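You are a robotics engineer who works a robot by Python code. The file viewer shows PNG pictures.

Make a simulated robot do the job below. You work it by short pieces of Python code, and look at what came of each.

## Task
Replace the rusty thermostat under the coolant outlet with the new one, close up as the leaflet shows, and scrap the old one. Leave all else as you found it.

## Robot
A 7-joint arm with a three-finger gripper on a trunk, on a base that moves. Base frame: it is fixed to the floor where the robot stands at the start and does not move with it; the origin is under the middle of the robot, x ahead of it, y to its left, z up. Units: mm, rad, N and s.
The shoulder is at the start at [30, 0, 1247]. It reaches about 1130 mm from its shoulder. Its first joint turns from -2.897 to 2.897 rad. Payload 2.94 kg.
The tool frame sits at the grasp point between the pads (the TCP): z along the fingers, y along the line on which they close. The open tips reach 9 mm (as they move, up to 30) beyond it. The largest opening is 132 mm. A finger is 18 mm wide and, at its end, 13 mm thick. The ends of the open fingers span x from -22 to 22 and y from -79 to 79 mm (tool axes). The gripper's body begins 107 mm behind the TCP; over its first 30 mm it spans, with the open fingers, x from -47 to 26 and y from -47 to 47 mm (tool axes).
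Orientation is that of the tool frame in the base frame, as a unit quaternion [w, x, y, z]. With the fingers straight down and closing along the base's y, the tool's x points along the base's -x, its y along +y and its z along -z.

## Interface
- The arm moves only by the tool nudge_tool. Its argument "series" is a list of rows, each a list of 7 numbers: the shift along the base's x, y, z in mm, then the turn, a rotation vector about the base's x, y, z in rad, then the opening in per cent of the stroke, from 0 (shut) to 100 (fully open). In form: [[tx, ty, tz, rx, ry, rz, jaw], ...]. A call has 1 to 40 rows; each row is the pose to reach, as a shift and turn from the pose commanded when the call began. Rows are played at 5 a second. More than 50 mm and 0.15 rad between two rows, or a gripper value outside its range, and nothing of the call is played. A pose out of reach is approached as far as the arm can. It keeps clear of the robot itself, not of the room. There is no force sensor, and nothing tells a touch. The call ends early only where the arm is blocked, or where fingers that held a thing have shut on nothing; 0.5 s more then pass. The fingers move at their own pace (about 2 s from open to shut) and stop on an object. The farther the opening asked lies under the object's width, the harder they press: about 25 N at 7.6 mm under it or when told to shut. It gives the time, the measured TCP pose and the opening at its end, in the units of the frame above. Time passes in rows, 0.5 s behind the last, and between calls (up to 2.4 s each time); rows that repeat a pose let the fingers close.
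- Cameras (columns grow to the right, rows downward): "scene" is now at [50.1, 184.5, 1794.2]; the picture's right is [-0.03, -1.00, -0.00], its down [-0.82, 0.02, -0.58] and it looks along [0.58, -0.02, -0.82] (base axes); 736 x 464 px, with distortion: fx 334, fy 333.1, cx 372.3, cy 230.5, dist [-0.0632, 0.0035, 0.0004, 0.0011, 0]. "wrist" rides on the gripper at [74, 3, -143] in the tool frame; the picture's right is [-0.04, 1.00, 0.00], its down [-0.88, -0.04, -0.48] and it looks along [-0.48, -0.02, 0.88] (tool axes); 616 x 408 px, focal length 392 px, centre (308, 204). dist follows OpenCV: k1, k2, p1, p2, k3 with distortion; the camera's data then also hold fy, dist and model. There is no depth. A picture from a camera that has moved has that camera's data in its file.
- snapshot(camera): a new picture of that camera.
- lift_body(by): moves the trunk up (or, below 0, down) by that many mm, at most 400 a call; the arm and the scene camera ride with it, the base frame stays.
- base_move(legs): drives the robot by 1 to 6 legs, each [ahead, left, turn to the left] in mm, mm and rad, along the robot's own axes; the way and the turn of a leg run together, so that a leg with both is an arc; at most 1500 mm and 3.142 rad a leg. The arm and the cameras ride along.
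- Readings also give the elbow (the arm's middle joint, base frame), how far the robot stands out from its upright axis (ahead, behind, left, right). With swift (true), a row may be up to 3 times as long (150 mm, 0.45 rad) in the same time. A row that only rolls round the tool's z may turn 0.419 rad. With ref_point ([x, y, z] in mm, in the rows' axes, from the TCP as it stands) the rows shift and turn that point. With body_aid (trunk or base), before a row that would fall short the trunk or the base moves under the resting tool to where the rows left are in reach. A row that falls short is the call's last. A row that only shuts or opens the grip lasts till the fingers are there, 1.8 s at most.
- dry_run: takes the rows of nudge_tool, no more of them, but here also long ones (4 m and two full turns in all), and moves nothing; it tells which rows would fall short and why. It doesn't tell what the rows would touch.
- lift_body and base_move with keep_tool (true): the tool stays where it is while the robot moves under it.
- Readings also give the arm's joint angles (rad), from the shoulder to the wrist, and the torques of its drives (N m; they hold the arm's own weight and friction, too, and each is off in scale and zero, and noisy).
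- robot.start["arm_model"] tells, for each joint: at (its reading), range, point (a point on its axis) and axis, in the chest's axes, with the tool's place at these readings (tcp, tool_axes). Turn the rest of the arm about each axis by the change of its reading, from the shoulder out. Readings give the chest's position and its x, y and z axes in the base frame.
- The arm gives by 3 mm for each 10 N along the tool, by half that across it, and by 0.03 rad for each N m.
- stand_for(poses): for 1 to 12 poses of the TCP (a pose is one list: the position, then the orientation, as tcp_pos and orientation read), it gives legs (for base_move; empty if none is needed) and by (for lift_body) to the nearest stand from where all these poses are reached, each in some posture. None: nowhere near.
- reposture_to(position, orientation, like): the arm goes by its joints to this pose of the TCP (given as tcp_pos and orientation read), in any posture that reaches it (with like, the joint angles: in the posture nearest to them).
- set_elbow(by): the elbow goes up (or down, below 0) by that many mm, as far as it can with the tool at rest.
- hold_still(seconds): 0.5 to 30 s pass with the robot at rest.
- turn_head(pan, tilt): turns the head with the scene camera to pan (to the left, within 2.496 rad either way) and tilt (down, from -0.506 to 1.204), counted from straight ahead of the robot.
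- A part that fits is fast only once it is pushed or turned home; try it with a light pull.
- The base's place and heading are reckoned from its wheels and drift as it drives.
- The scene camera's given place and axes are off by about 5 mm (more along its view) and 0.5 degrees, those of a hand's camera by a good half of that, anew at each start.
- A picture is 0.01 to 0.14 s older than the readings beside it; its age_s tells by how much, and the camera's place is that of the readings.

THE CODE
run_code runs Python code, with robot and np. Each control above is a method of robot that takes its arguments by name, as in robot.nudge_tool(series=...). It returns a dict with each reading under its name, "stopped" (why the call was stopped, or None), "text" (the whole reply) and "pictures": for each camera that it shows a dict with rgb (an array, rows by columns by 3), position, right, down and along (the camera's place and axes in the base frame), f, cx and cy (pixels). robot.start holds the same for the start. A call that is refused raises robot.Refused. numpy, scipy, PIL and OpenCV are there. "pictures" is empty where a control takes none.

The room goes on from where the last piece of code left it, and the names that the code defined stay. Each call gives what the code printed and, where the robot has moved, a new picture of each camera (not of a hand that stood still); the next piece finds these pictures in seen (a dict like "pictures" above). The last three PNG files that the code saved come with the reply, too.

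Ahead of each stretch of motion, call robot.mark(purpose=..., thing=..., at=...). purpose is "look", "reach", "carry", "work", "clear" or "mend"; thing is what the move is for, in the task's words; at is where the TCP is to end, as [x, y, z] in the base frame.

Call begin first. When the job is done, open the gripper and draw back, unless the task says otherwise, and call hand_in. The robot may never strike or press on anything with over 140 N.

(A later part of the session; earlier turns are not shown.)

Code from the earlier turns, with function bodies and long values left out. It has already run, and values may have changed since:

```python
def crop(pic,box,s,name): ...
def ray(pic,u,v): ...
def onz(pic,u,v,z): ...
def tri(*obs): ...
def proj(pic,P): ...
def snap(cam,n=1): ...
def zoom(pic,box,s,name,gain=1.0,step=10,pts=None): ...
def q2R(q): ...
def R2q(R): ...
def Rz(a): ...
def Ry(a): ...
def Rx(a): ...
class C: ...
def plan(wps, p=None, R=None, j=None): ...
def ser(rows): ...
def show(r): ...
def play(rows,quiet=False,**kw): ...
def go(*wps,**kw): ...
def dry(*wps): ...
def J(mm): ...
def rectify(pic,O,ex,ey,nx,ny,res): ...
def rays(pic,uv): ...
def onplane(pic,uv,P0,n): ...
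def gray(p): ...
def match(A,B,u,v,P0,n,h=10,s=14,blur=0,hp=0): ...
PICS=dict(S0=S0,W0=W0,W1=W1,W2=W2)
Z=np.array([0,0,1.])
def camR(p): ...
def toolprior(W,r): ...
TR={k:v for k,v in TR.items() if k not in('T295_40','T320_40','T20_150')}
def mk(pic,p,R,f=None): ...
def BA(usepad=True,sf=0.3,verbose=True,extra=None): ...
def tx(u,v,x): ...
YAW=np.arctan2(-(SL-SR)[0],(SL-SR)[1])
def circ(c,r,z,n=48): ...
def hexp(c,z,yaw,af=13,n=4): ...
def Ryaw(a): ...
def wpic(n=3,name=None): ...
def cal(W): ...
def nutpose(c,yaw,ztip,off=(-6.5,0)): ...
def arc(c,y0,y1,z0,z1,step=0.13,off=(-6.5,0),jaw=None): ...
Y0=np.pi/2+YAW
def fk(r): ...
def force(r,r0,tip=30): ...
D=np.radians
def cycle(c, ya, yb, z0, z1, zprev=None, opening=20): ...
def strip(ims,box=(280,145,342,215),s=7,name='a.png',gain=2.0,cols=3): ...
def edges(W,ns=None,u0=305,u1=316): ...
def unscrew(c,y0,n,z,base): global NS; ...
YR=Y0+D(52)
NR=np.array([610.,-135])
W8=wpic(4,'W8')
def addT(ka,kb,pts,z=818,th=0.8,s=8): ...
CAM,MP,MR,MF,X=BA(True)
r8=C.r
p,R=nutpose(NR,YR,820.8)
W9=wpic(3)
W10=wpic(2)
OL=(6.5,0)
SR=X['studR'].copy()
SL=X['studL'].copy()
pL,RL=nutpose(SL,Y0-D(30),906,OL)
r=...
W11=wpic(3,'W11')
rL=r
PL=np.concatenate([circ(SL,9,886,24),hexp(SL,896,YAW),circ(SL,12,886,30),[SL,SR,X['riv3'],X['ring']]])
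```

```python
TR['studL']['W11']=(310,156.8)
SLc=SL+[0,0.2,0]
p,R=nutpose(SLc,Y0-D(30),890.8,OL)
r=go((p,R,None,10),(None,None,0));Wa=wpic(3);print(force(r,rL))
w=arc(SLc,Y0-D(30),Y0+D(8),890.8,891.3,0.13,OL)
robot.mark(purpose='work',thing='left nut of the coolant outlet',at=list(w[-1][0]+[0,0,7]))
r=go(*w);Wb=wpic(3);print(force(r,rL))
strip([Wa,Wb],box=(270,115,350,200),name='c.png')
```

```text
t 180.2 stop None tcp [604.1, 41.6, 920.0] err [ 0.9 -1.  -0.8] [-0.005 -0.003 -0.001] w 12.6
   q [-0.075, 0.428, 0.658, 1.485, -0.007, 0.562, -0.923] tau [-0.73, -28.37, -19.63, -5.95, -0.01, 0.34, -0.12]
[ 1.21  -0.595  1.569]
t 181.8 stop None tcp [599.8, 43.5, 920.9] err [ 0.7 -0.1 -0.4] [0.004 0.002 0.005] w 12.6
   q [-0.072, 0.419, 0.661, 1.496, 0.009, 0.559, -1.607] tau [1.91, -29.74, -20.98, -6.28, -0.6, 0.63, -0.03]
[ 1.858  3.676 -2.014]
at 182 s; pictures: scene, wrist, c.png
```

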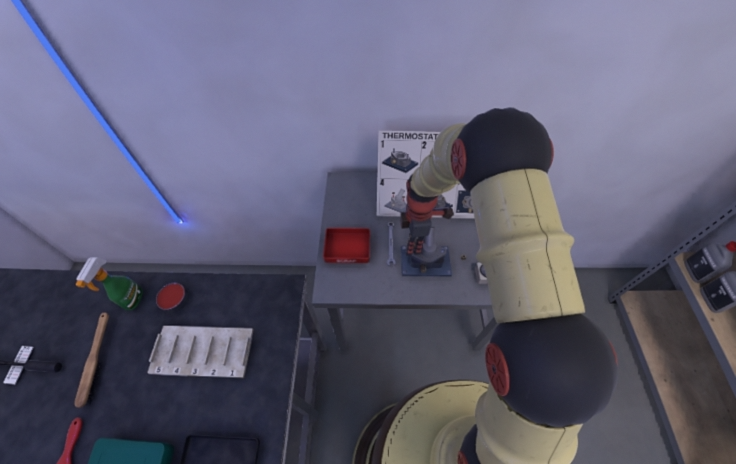

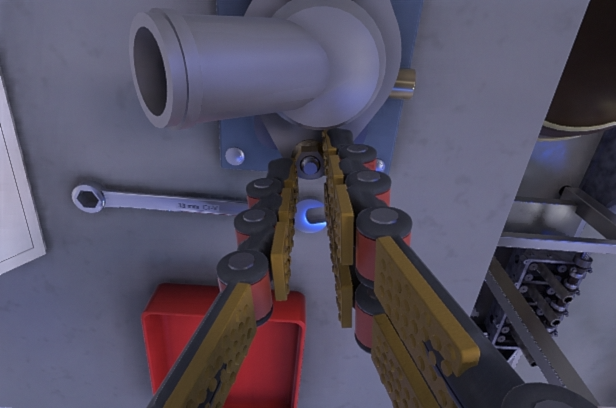

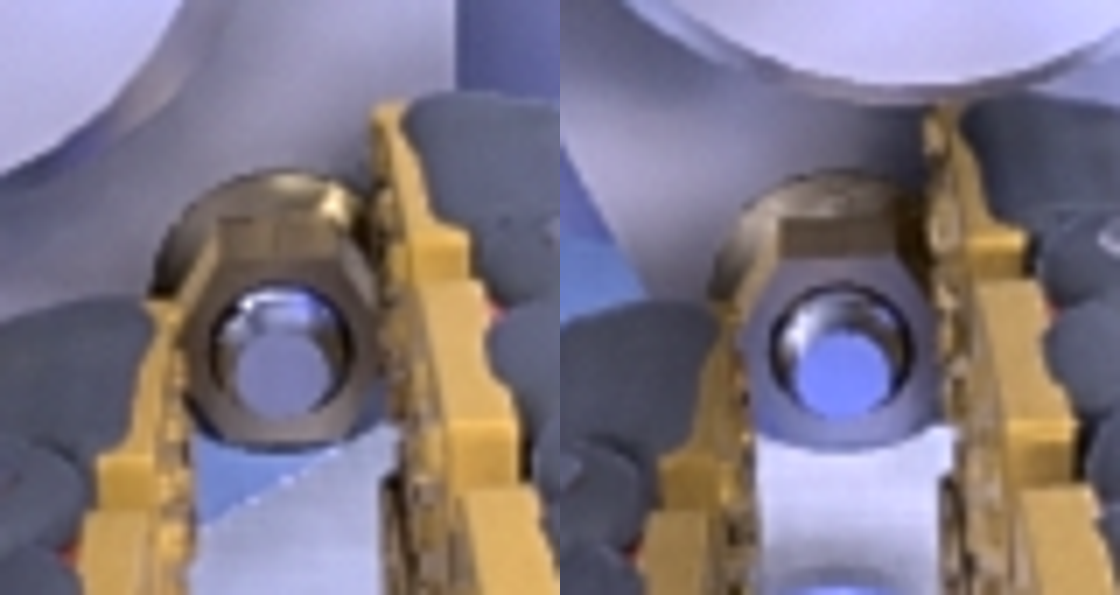

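```python
def cycle(c,ya,yb,z0,z1,zprev=None,opening=20,off=(-6.5,0)):
    zprev=z0 if zprev is None else zprev
    return [(None,None,J(opening))]+arc(c,yb,ya,zprev,z0,0.1497,off)+[(None,None,0)]+arc(c,ya,yb,z0,z1,0.1497,off)
SLc=SL+[0.1,0.5,0];NS=0;ims=[];PS=1.25/6
def strokesL(n):
    global NS
    for i in range(n//2):
        w=[]
        for k in range(2):
            z=891+PS*NS;w+=cycle(SLc,Y0-D(52),Y0+D(8),z,z+PS,off=OL);NS+=1
        r=go(*w,quiet=True);W=wpic(2);ims.append(W);F=force(r,rL)
        print(NS,r['time'],r['gripper_width'],F,np.round(np.array(r['tcp_pos'])-C.p,1))
        if r['stopped'] or abs(r['gripper_width']-12.9)>0.8 or np.abs(F).max()>9: break
strokesL(6)
strip(ims,box=(275,125,345,195),name='c.png')
```

```text
2 191.4 13.0 [1.806 0.32  0.404] [ 0.  -0.1  0.3]
4 200.8 13.0 [-1.174 -1.642  2.606] [0.  0.  0.2]
6 210.1 13.0 [ 3.342 -3.423  0.368] [-0.1 -0.1 -0.4]
at 210 s; pictures: scene, wrist, c.png
```

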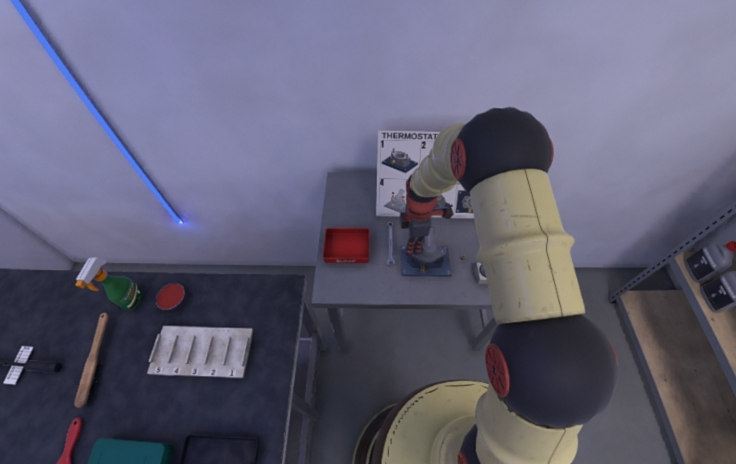

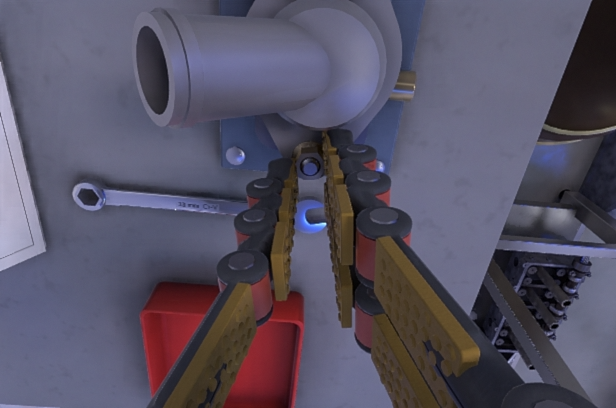

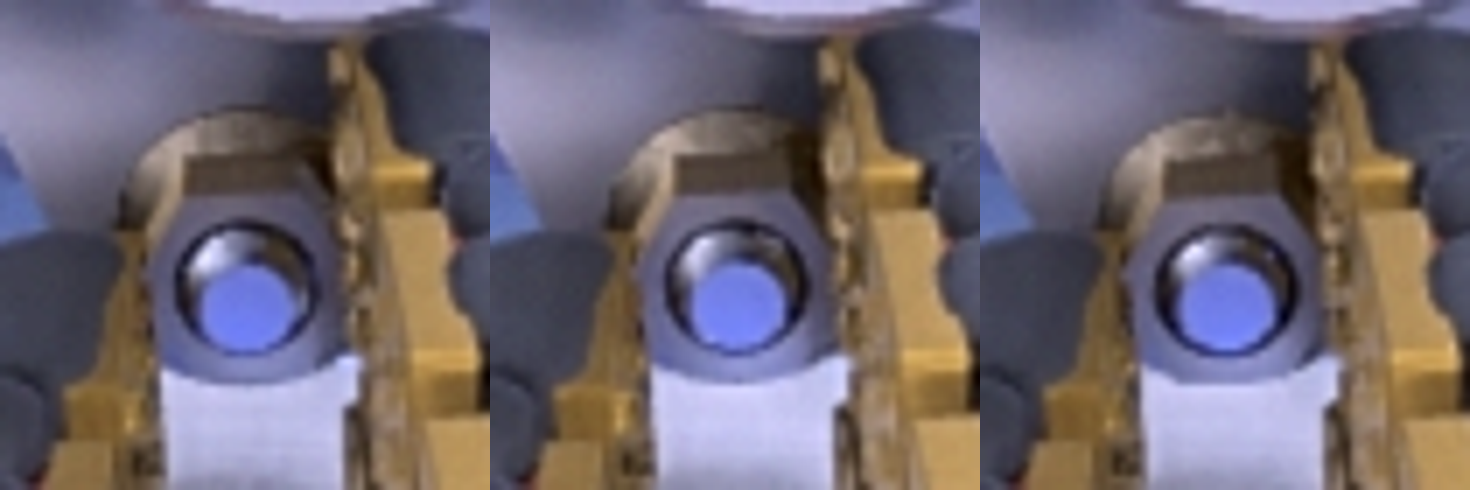

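```python
SLc=SL+[0.15,0.35,0]
strokesL(22)
strip(ims[-11::2],box=(275,125,345,195),name='c.png')
```

```text
8 219.7 13.0 [ 0.829 -3.449  3.126] [-0.1 -1.  -0.6]
10 229.1 13.0 [ 2.182 -3.935  2.106] [-0.2 -1.3 -1. ]
12 238.7 13.0 [ 2.602 -1.342  1.427] [-0.5  0.1 -0.9]
14 248.1 13.0 [1.031 0.165 3.761] [ 0.4 -0.2 -0. ]
16 258.2 13.0 [ 0.223 -2.971  1.705] [-0.6 -1.3 -0.3]
18 268.0 13.0 [ 2.351 -3.016  2.554] [ 0.8 -0.6 -0.4]
20 277.9 13.0 [ 1.017 -3.596  4.169] [ 0.8 -1.8 -0.2]
22 287.8 13.4 [-0.084  0.114  3.61 ] [ 0.7 -0.4 -1.4]
24 297.5 13.4 [ 2.058 -0.128  3.368] [ 1.2 -0.6  1.1]
26 307.1 13.4 [ 1.697  0.342 -0.251] [ 1.1 -0.1  0.2]
28 316.7 13.4 [ 2.658 -3.456 -1.982] [ 1.3 -1.1 -0.2]
at 317 s; pictures: scene, wrist, c.png
```

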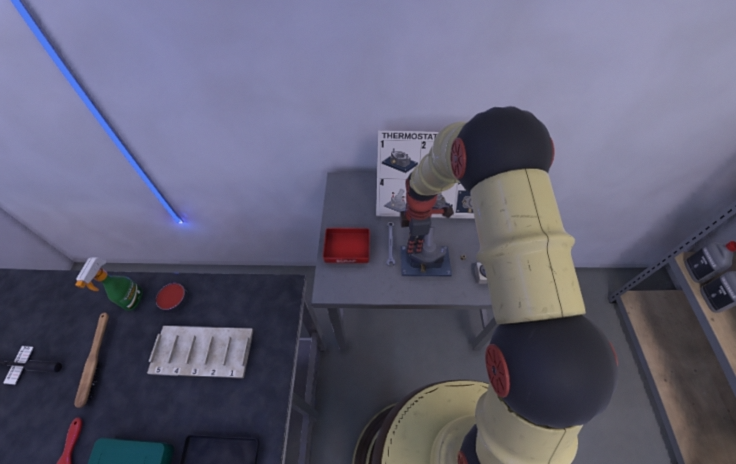

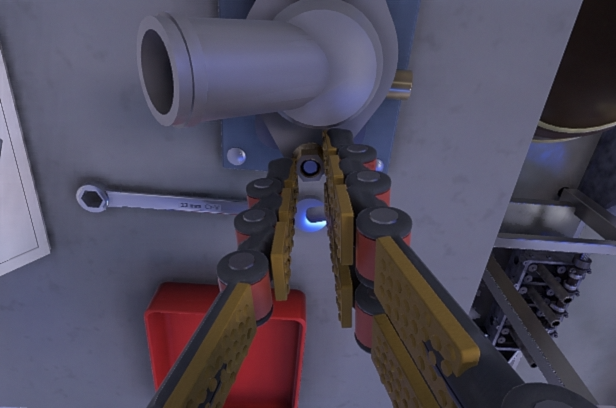

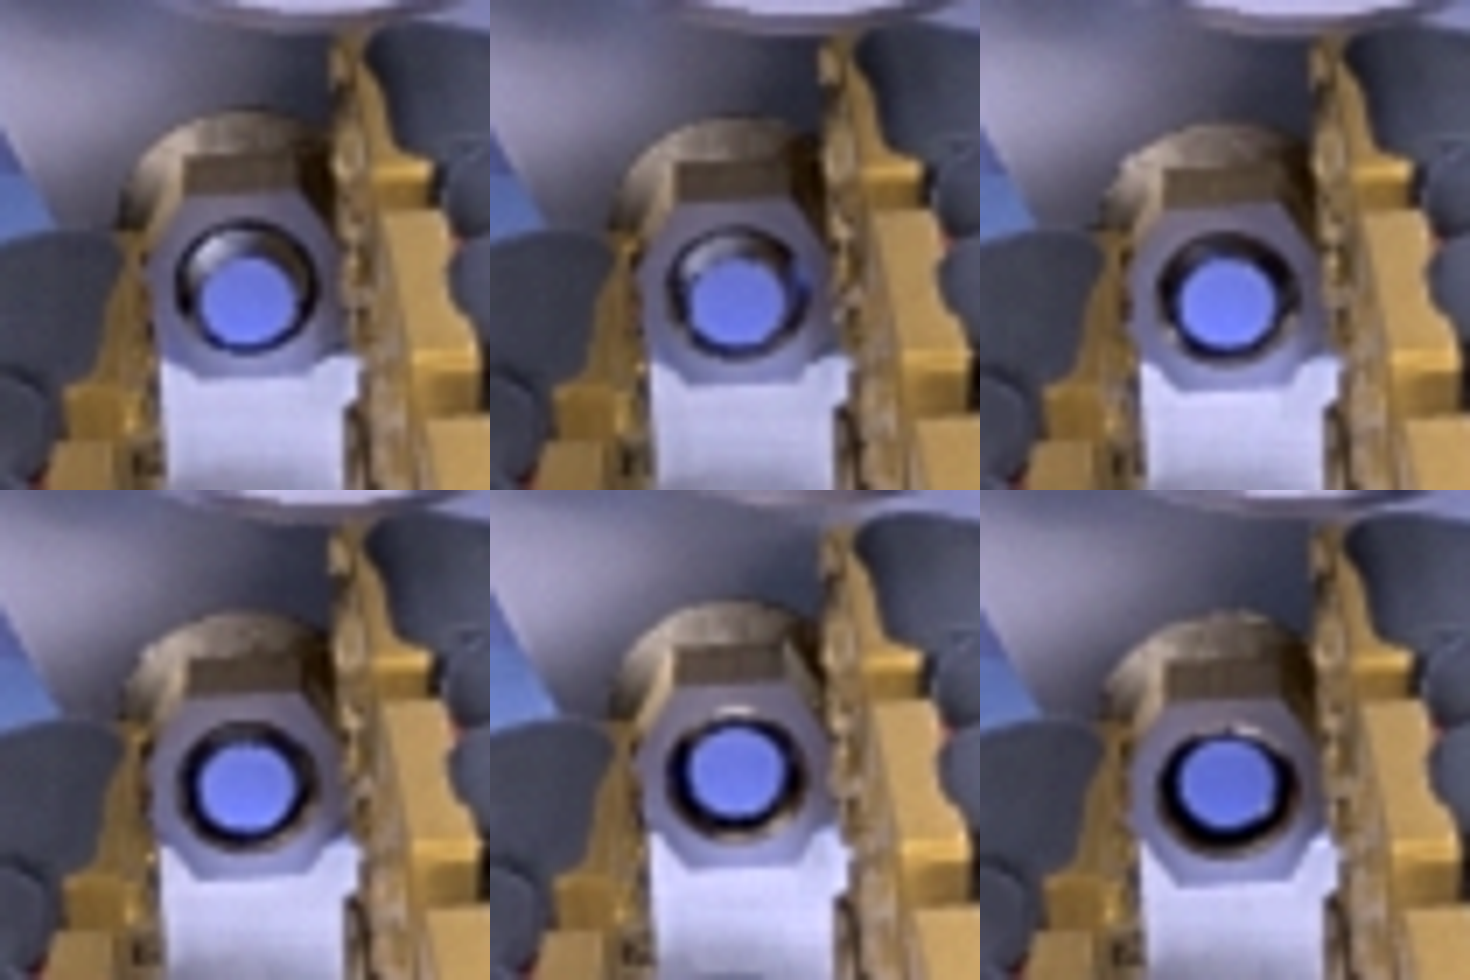

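```python
z=891+PS*28
w=cycle(SLc,Y0-D(52),Y0+D(8),z,z+PS,off=OL)+cycle(SLc,Y0-D(52),Y0+D(8),z,z+1.5,off=OL)+[(nutpose(SLc,Y0+D(8),z+3,OL)[0],None,None)]
r=go(*w);print(force(r,rL));W=wpic(3);ims.append(W);imsL=ims
strip(ims[-2:],box=(275,125,345,195),name='c.png')
```

```text
t 326.5 stop None tcp [598.8, 42.7, 929.3] err [-0.4 -1.  -0.5] [-0.    -0.     0.005] w 13.4
   q [-0.075, 0.408, 0.654, 1.504, 0.002, 0.567, -1.599] tau [-1.98, -27.49, -20.18, -6.15, 0.24, 0.4, -0.1]
[ 1.312 -2.497  1.468]
at 327 s; pictures: scene, wrist, c.png
```

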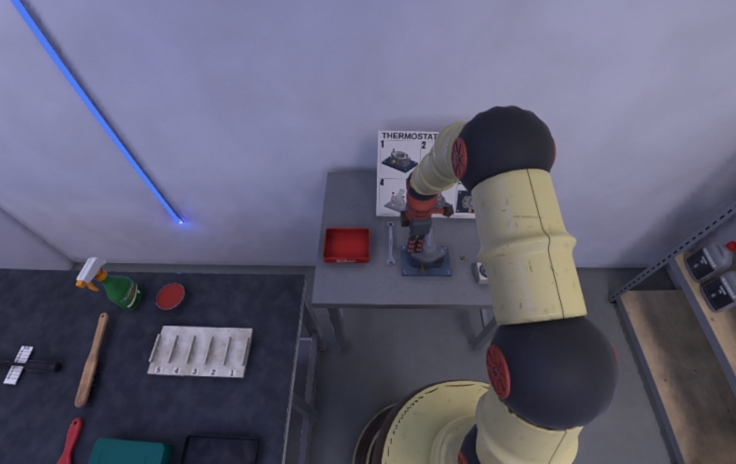

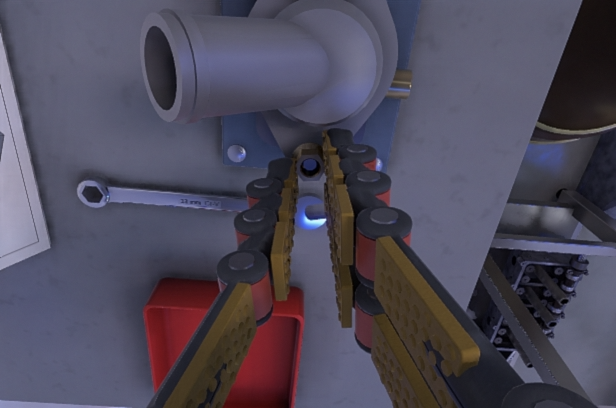

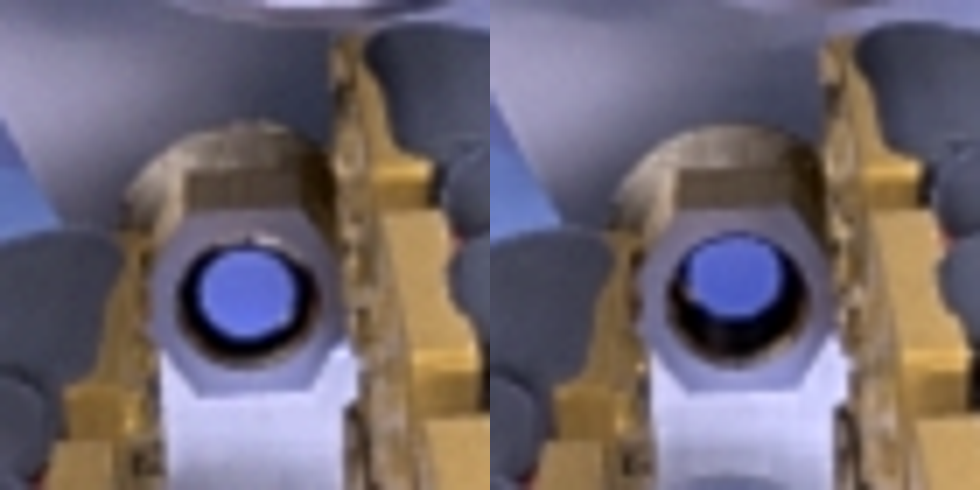

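```python
W12=ims[-1];PICS['W12']=W12
YL=Y0+D(8);NL=np.array([520.,105])
p1,R=nutpose(SLc,YL,916,OL);p2,_=nutpose([575,65],YL,913,OL);p3,_=nutpose(NL,YL,870,OL);p4,_=nutpose(NL,YL,830,OL);p5,_=nutpose(NL,YL,820.6,OL)
robot.mark(purpose='carry',thing='left nut',at=list(p5))
r=go((p1,R,None,9),(p2,R,None,25),(p3,R,None,30),(p4,R,None,20),(p5,R,None,4));print(force(r,rL))
W13=wpic(3,'W13');strip([W12,W13],box=(265,115,360,205),name='c.png')
zoom(W12,(100,0,430,200),4.5,'a.png',1.5)
zoom(W11,(90,0,420,220),4.5,'b.png',1.5)
```

```text
t 329.3 stop None tcp [518.2, 111.5, 852.9] err [-1.2  0.   2.3] [0.001 0.001 0.003] w 12.7
   q [-0.222, 0.414, 0.777, 1.597, 0.007, 0.349, -1.456] tau [0.21, -23.13, -16.91, -3.88, -0.11, -0.23, -0.13]
[-0.326  0.619 12.655]
at 329 s; pictures: scene, wrist, c.png, a.png, b.png
```

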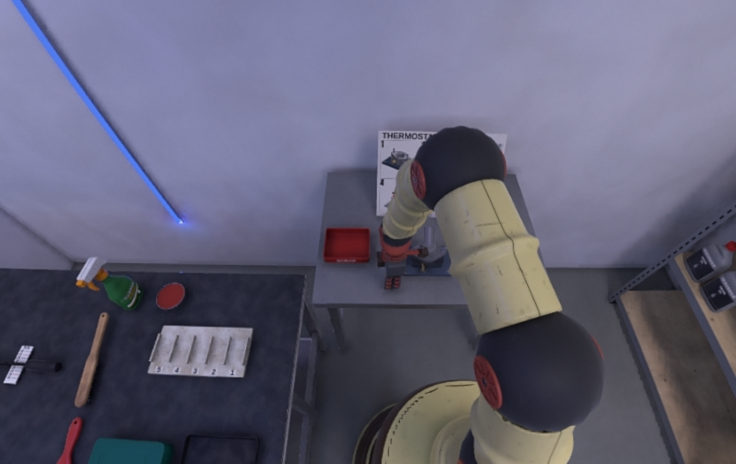

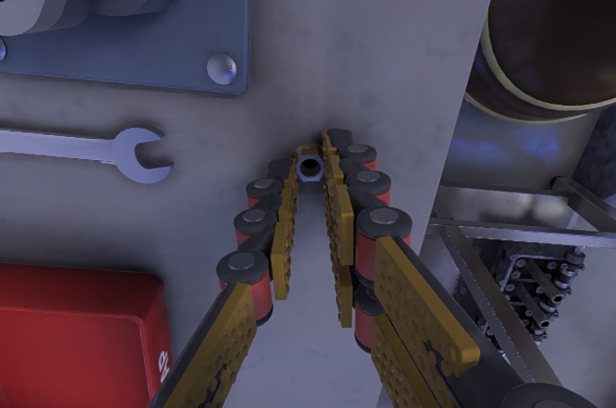

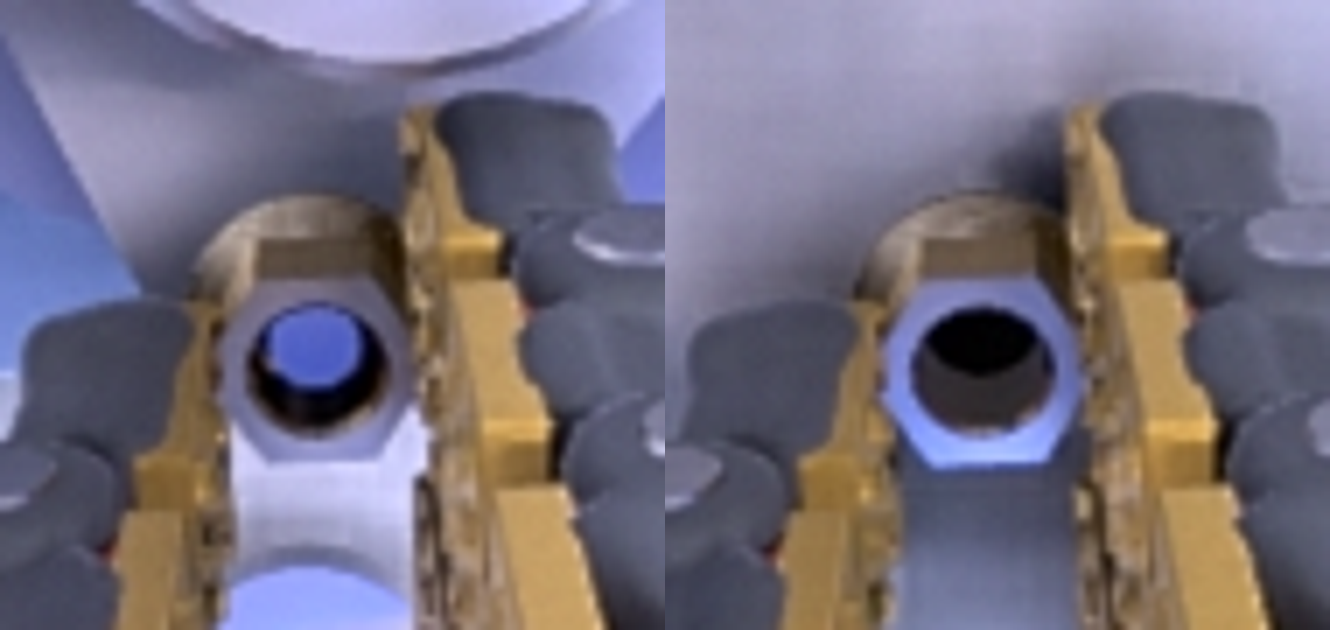

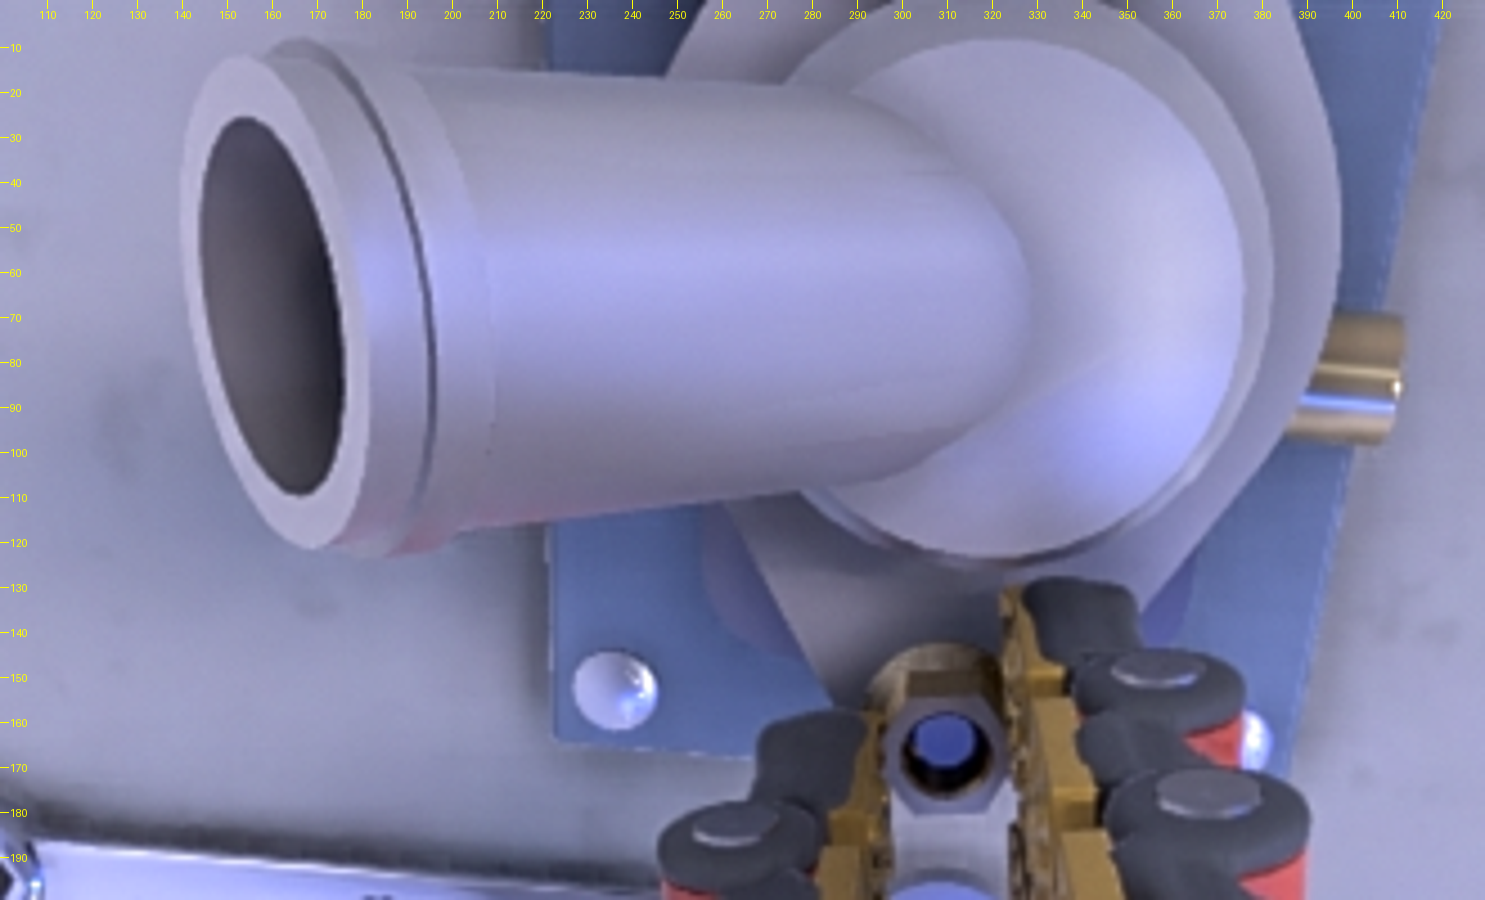

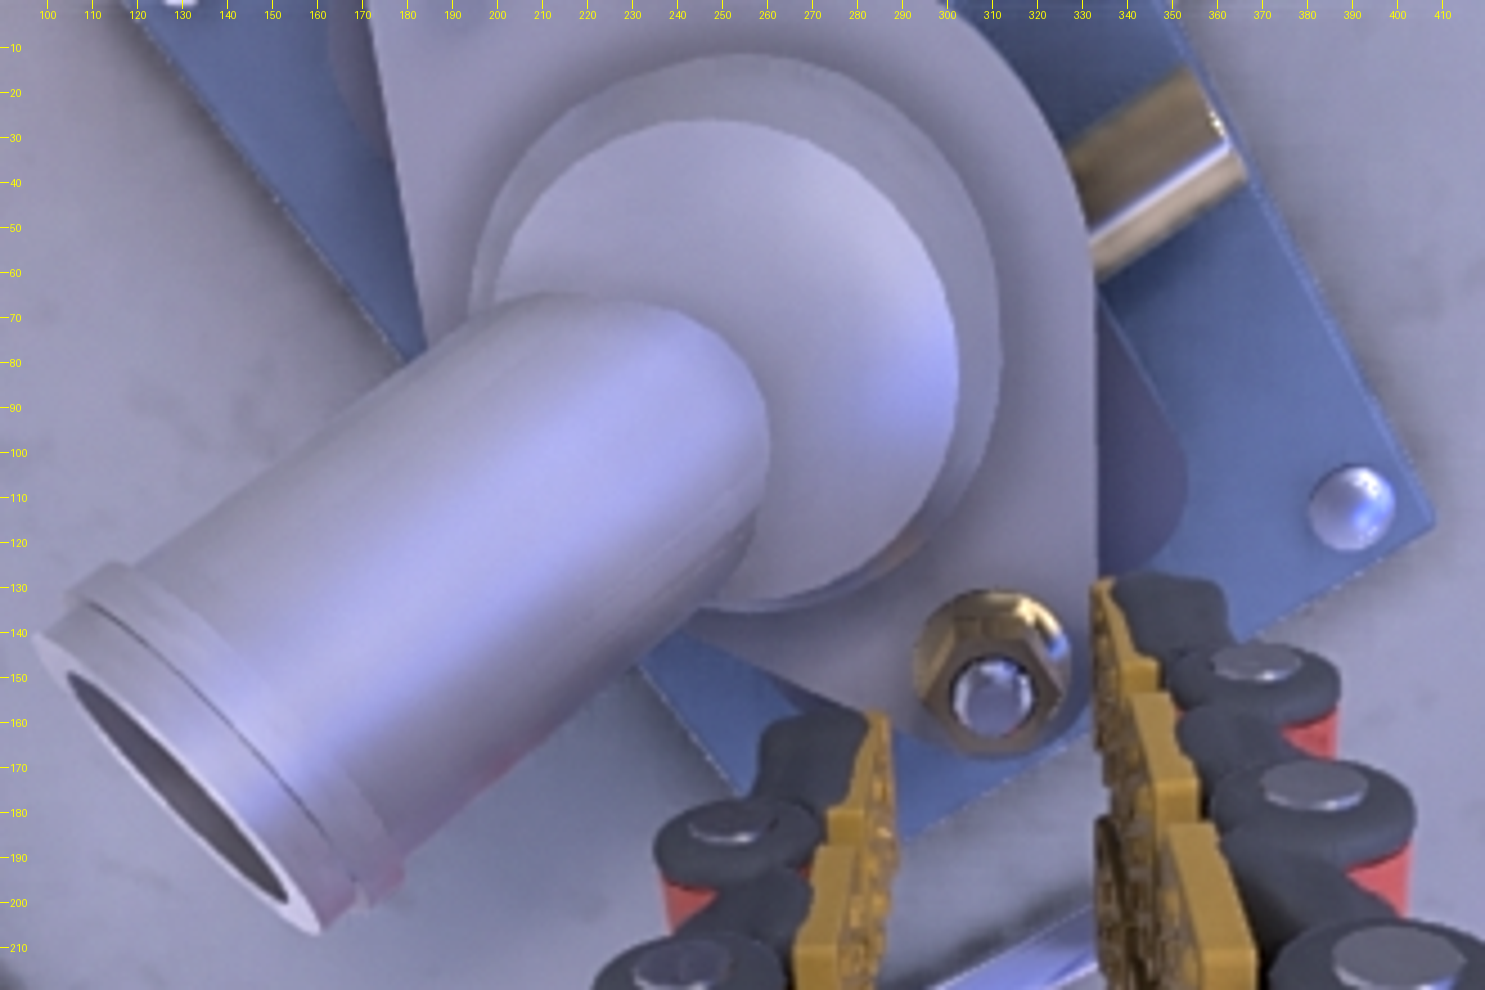

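```python
TR['riv3'].update(W12=(236,152.8));TR['riv4']=dict(W11=(389.8,112.3),W13=(221.5,69),S0=(403,271))
TR['pipe']=dict(W12=(160.3,69),W11=(129.5,174.5),W7=(133,218));TR['studL']['W12']=(309.5,163.5)
TR['ring']['W12']=(92.5,193.5)
CAM,MP,MR,MF,X=BA(True)
SR=X['studR'].copy();SL=X['studL'].copy();HC=(SR+SL)/2;print(HC,np.arctan2(-(SL-SR)[0],(SL-SR)[1]))
EX=np.array([np.cos(YAW),np.sin(YAW),0]);EY=np.array([-np.sin(YAW),np.cos(YAW),0])
def pipepts(t,r=14):
    a=EX*np.sin(t)+Z*np.cos(t);b=np.cross(EY,a);an=np.arange(36)*np.pi/18
    return np.concatenate([X['pipe']-a*s+r*(np.cos(an)[:,None]*b+np.sin(an)[:,None]*EY) for s in (0,20,40)])
for k,n in (('W7','a.png'),('W12','b.png'),('W3','c.png')):
    zoom(PICS[k],(90,0,420,360),3,n,1.5,20,pts=proj(CAM[k],np.r_[pipepts(D(40)),circ(HC,21,914),circ(HC,25,906)]))
```

```text
cost 36.49320675051061 176 
mount [ 2.257 -1.351  0.149] [4.015 1.016 3.917] sd [0.393 0.336 0.526] [1.514 1.358 1.411] 
scene [ 8.844  1.708 11.117 -0.007 -0.001  0.001] f -0.18861896261976802 table 817.3051744925848 0.8797159746040133
[[ 0.005 -0.067 -0.039  0.     0.    -0.   ]
 [ 0.094  0.302  0.081  0.001 -0.     0.001]
 [-0.613  0.634  0.561 -0.     0.     0.   ]
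 [ 0.525 -0.009 -0.365 -0.    -0.001 -0.   ]
 [-0.286  0.555  0.112  0.001  0.001  0.001]
 [ 0.122 -0.505  0.021 -0.001  0.001 -0.005]
 [ 0.085 -0.318 -0.244  0.    -0.     0.001]
 [ 0.128  0.138  0.455  0.    -0.     0.   ]
 [ 0.277 -0.594 -0.443 -0.001 -0.001 -0.001]
 [-0.393 -0.108 -0.092  0.     0.    -0.   ]]
pad res [-1.266  1.013 -1.369  0.134 -1.309  0.885 -1.042 -1.012  0.025  1.173
 -0.173 -0.098]
studR [595.948 -52.779 900.138]
studL [599.816  37.161 898.998]
ring [748.831  98.317 824.66 ]
riv1 [640.489 -79.608 829.873]
riv2 [550.148 -75.653 830.08 ]
cr1 [ 670.224 -316.245  828.461]
cr2 [ 673.334 -236.55   828.704]
cr3 [ 633.619 -234.723  828.544]
newtop [ 542.11  -195.467  873.232]
riv3 [646.062  60.539 830.043]
riv4 [555.878  64.26  829.211]
pipe [648.708 -10.152 944.507]
[597.882  -7.809 899.568] -0.04297567157849502
at 329 s; pictures: a.png, b.png, c.png
```

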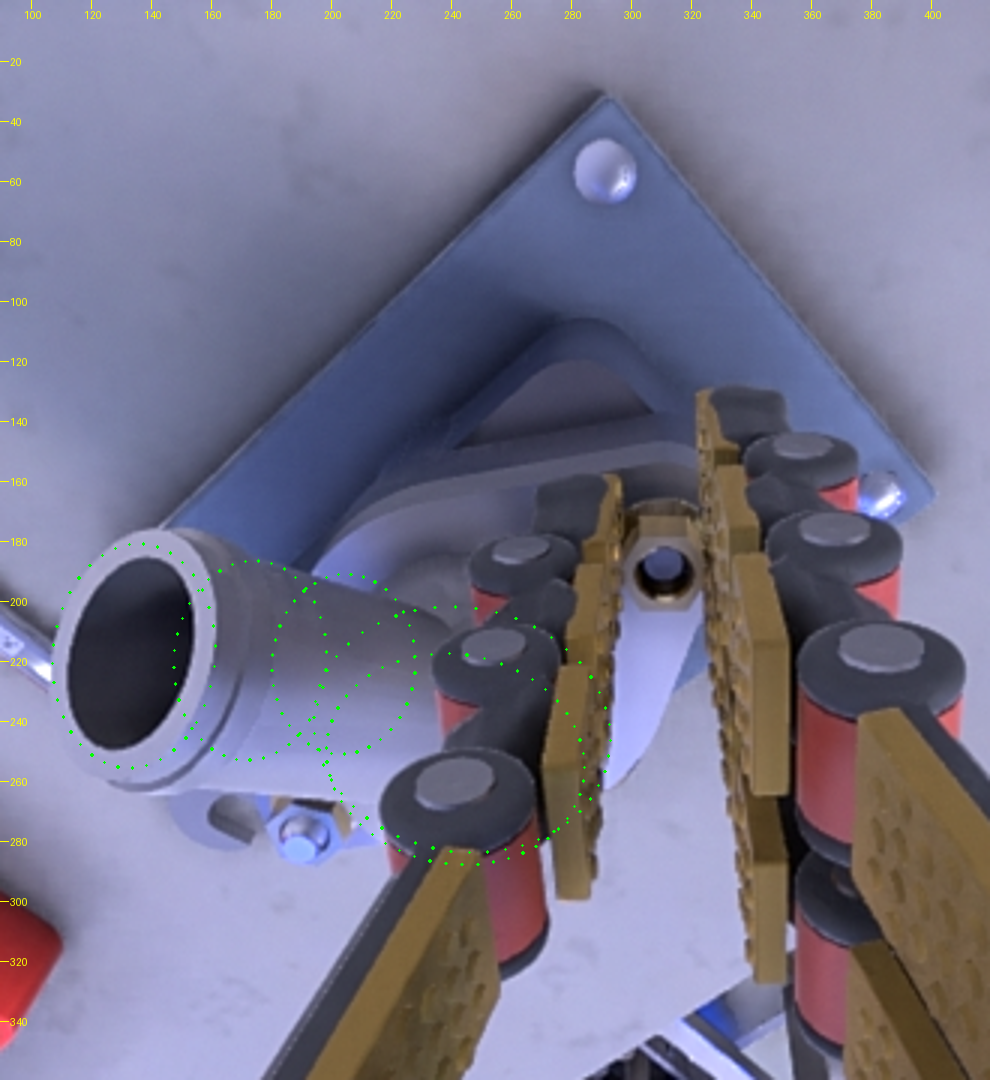

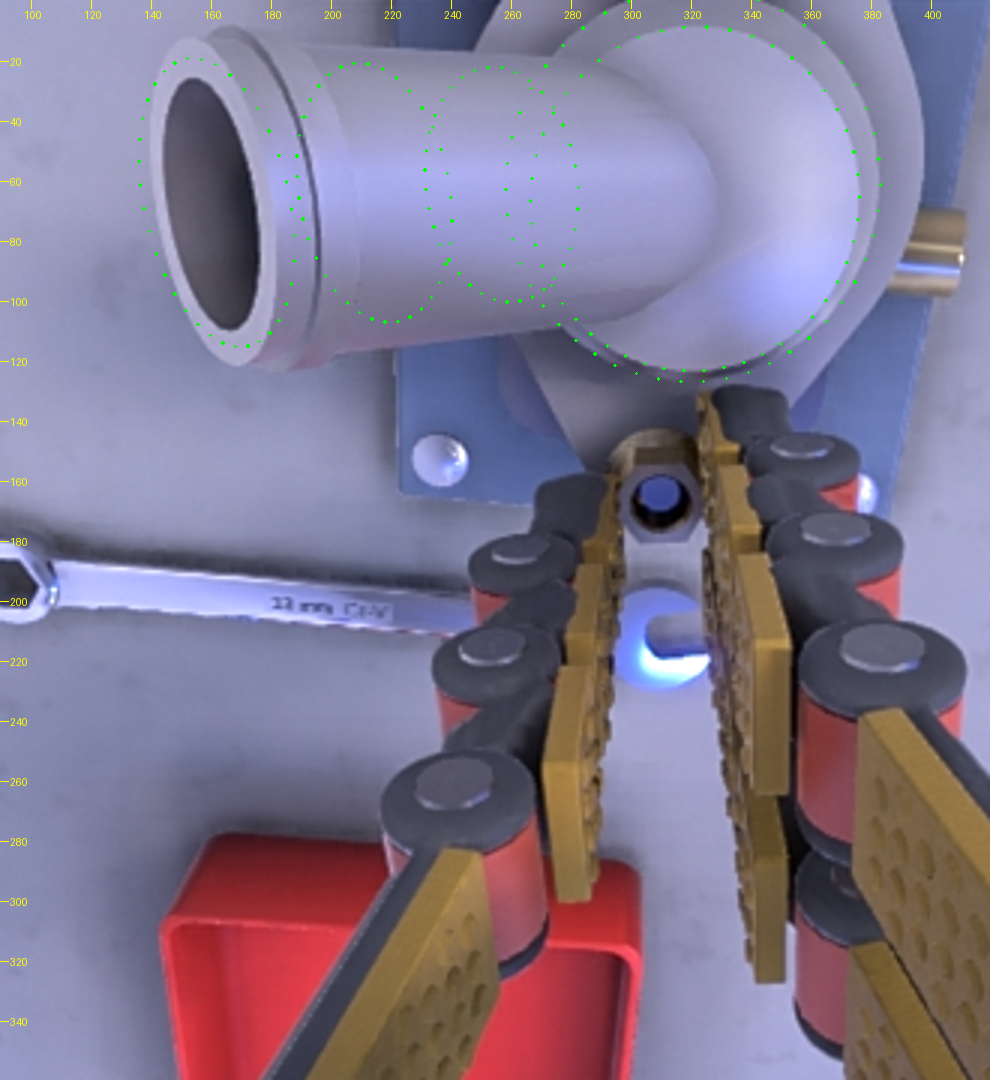

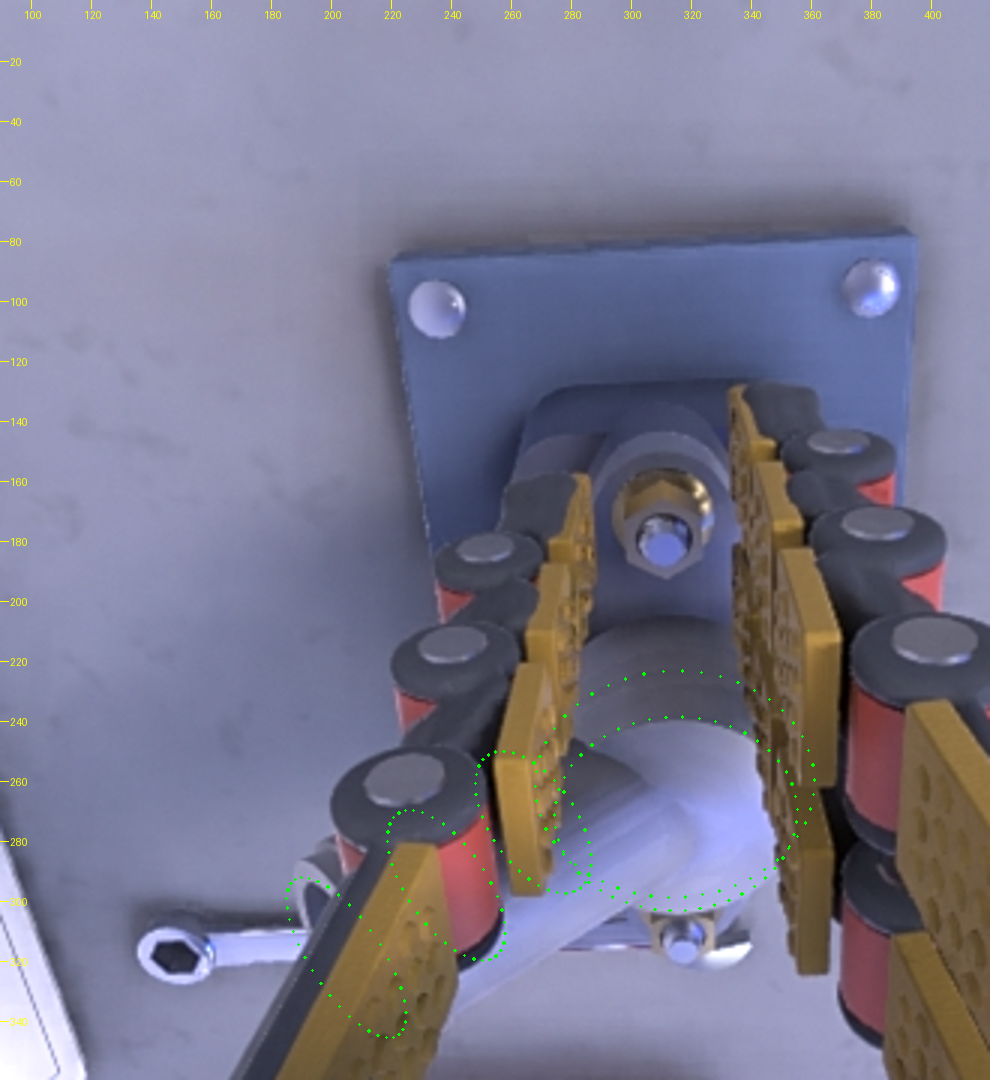

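```python
NLpose=(C.p.copy(),C.R)
robot.mark(purpose='clear',thing='left nut',at=list(C.p+[0,0,40]))
r=go((C.p+[0,0,1.3],None,None),(None,None,J(21)),quiet=True)
W14=wpic(2)
RO=Ryaw(YAW)
pO=np.array([HC[0],HC[1],920.])
robot.mark(purpose='reach',thing='coolant outlet',at=list(pO))
r=go((C.p+[0,0,25],None,None,25),([523,100,935],Ryaw(YL-D(22)),J(30),40),([545,45,985],Ryaw(YL-D(60)),J(45),40),([578,-2,985],Ryaw(YAW+D(8)),J(55),40),(pO+[0,0.7,45],RO,None,20),(pO+[0,0.7,17],RO,None,14))
W15=wpic(3,'W15');rO=r
PO=np.concatenate([circ(HC,25,886),circ(HC,21,914),circ(HC,34,886),[SL,SR,X['riv1'],X['riv2'],X['riv3'],X['riv4'],X['ring']]])
zoom(W15,(130,40,490,300),4,'a.png',1.6,20,pts=proj(cal(W15),PO))
```

```text
t 335.1 stop None tcp [597.4, -6.8, 936.8] err [-0.5  0.3 -0.2] [0.    0.    0.003] w 54.8
   q [0.016, 0.394, 0.649, 1.517, 0.003, 0.576, 0.024] tau [-0.27, -26.82, -21.45, -7.49, -0.18, -0.05, -0.11]
at 335 s; pictures: scene, wrist, a.png
```

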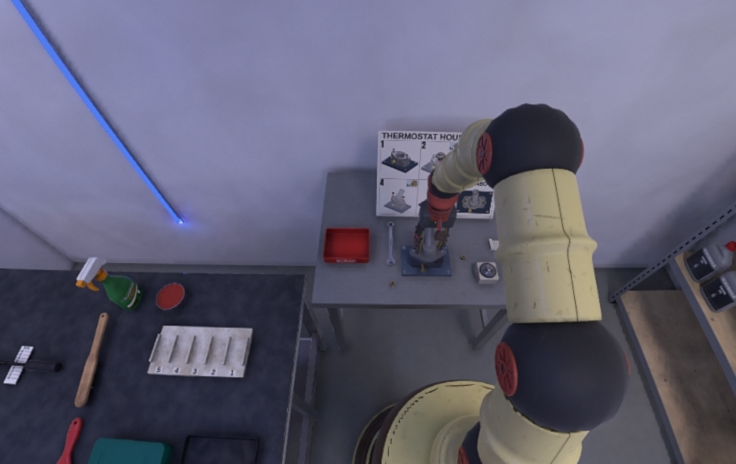

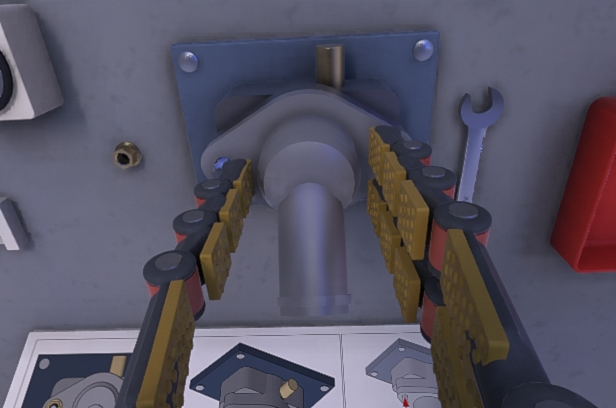

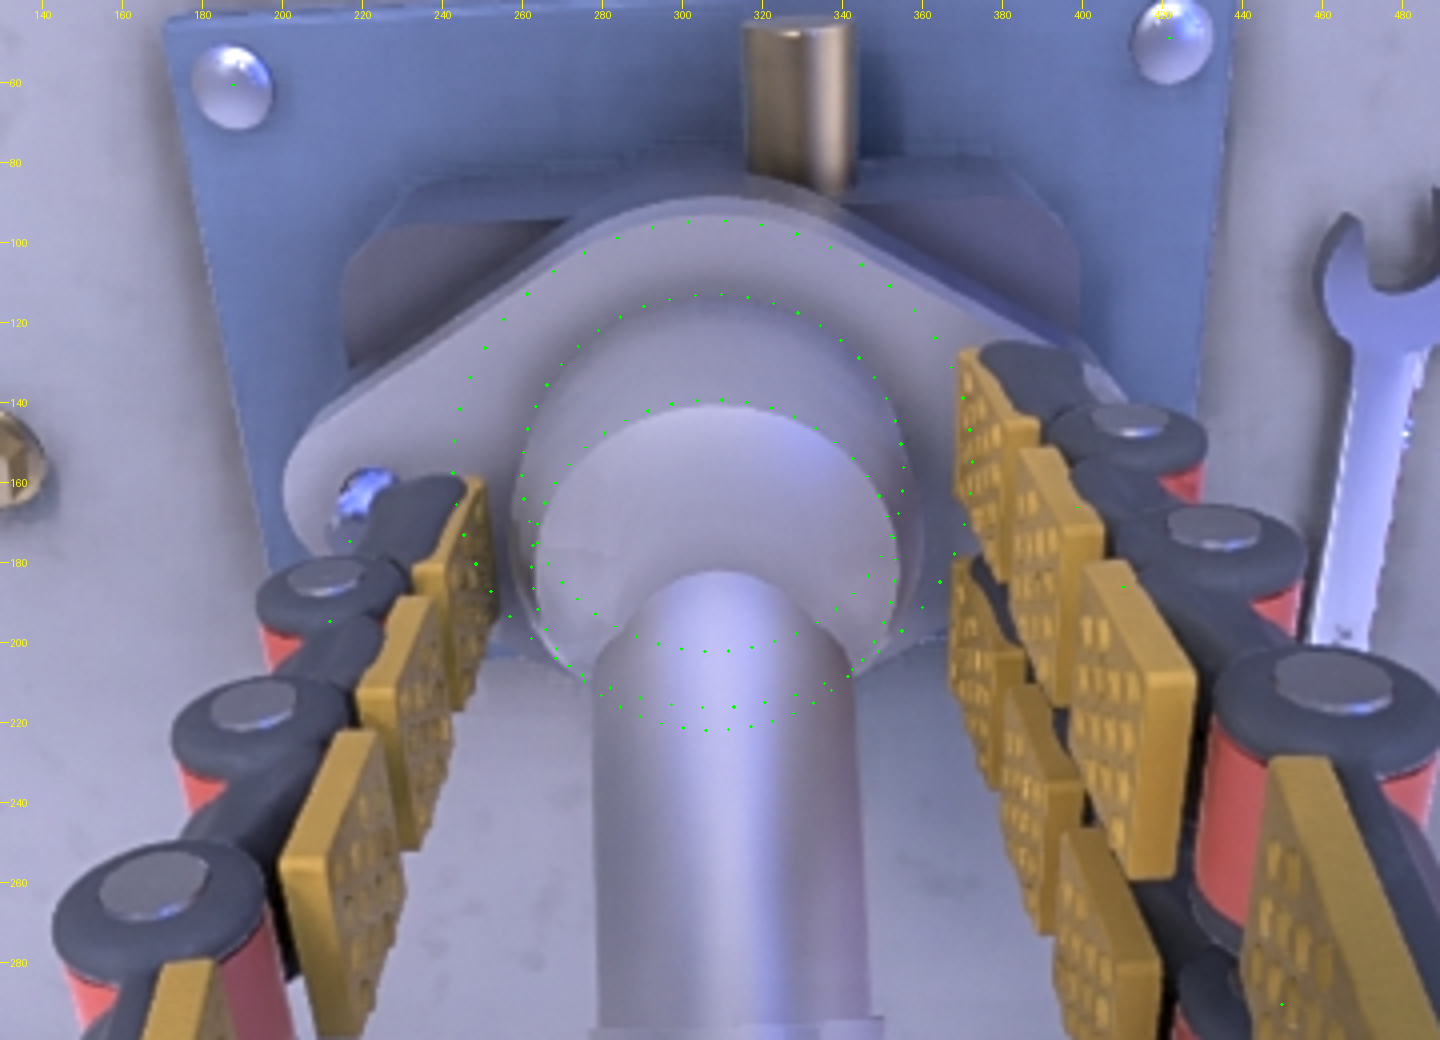

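```python
TR['riv2']['W15']=(187.6,61.2);TR['riv4']['W15']=(422.2,49.8)
r=go((pO+[0,0.7,0],RO,None,7));print(force(r,rO));W16=wpic(3)
if force(r,rO)[2]<6:
    r=go((pO+[0,0.1,0],RO,None),(None,None,0));print(force(r,rO))
W17=wpic(4)
zoom(W17,(130,40,490,300),4,'a.png',1.6,20,pts=proj(cal(W17),PO))
```

```text
t 336.2 stop None tcp [598.5, -7.5, 919.9] err [ 0.6 -0.4 -0.1] [0.    0.    0.003] w 54.3
   q [0.016, 0.421, 0.658, 1.503, 0.002, 0.553, 0.024] tau [0.6, -26.39, -20.25, -6.95, -0.3, -0.06, -0.07]
[0.096 1.187 1.757]
t 337.5 stop None tcp [597.8, -9.7, 919.3] err [-0.1 -2.  -0.7] [-0.002  0.004 -0.001] w 48.8
   q [0.017, 0.424, 0.656, 1.501, -0.003, 0.559, 0.028] tau [-0.6, -27.05, -20.35, -6.65, -0.35, -0.06, -0.03]
[0.308 0.186 1.234]
at 338 s; pictures: scene, wrist, a.png
```

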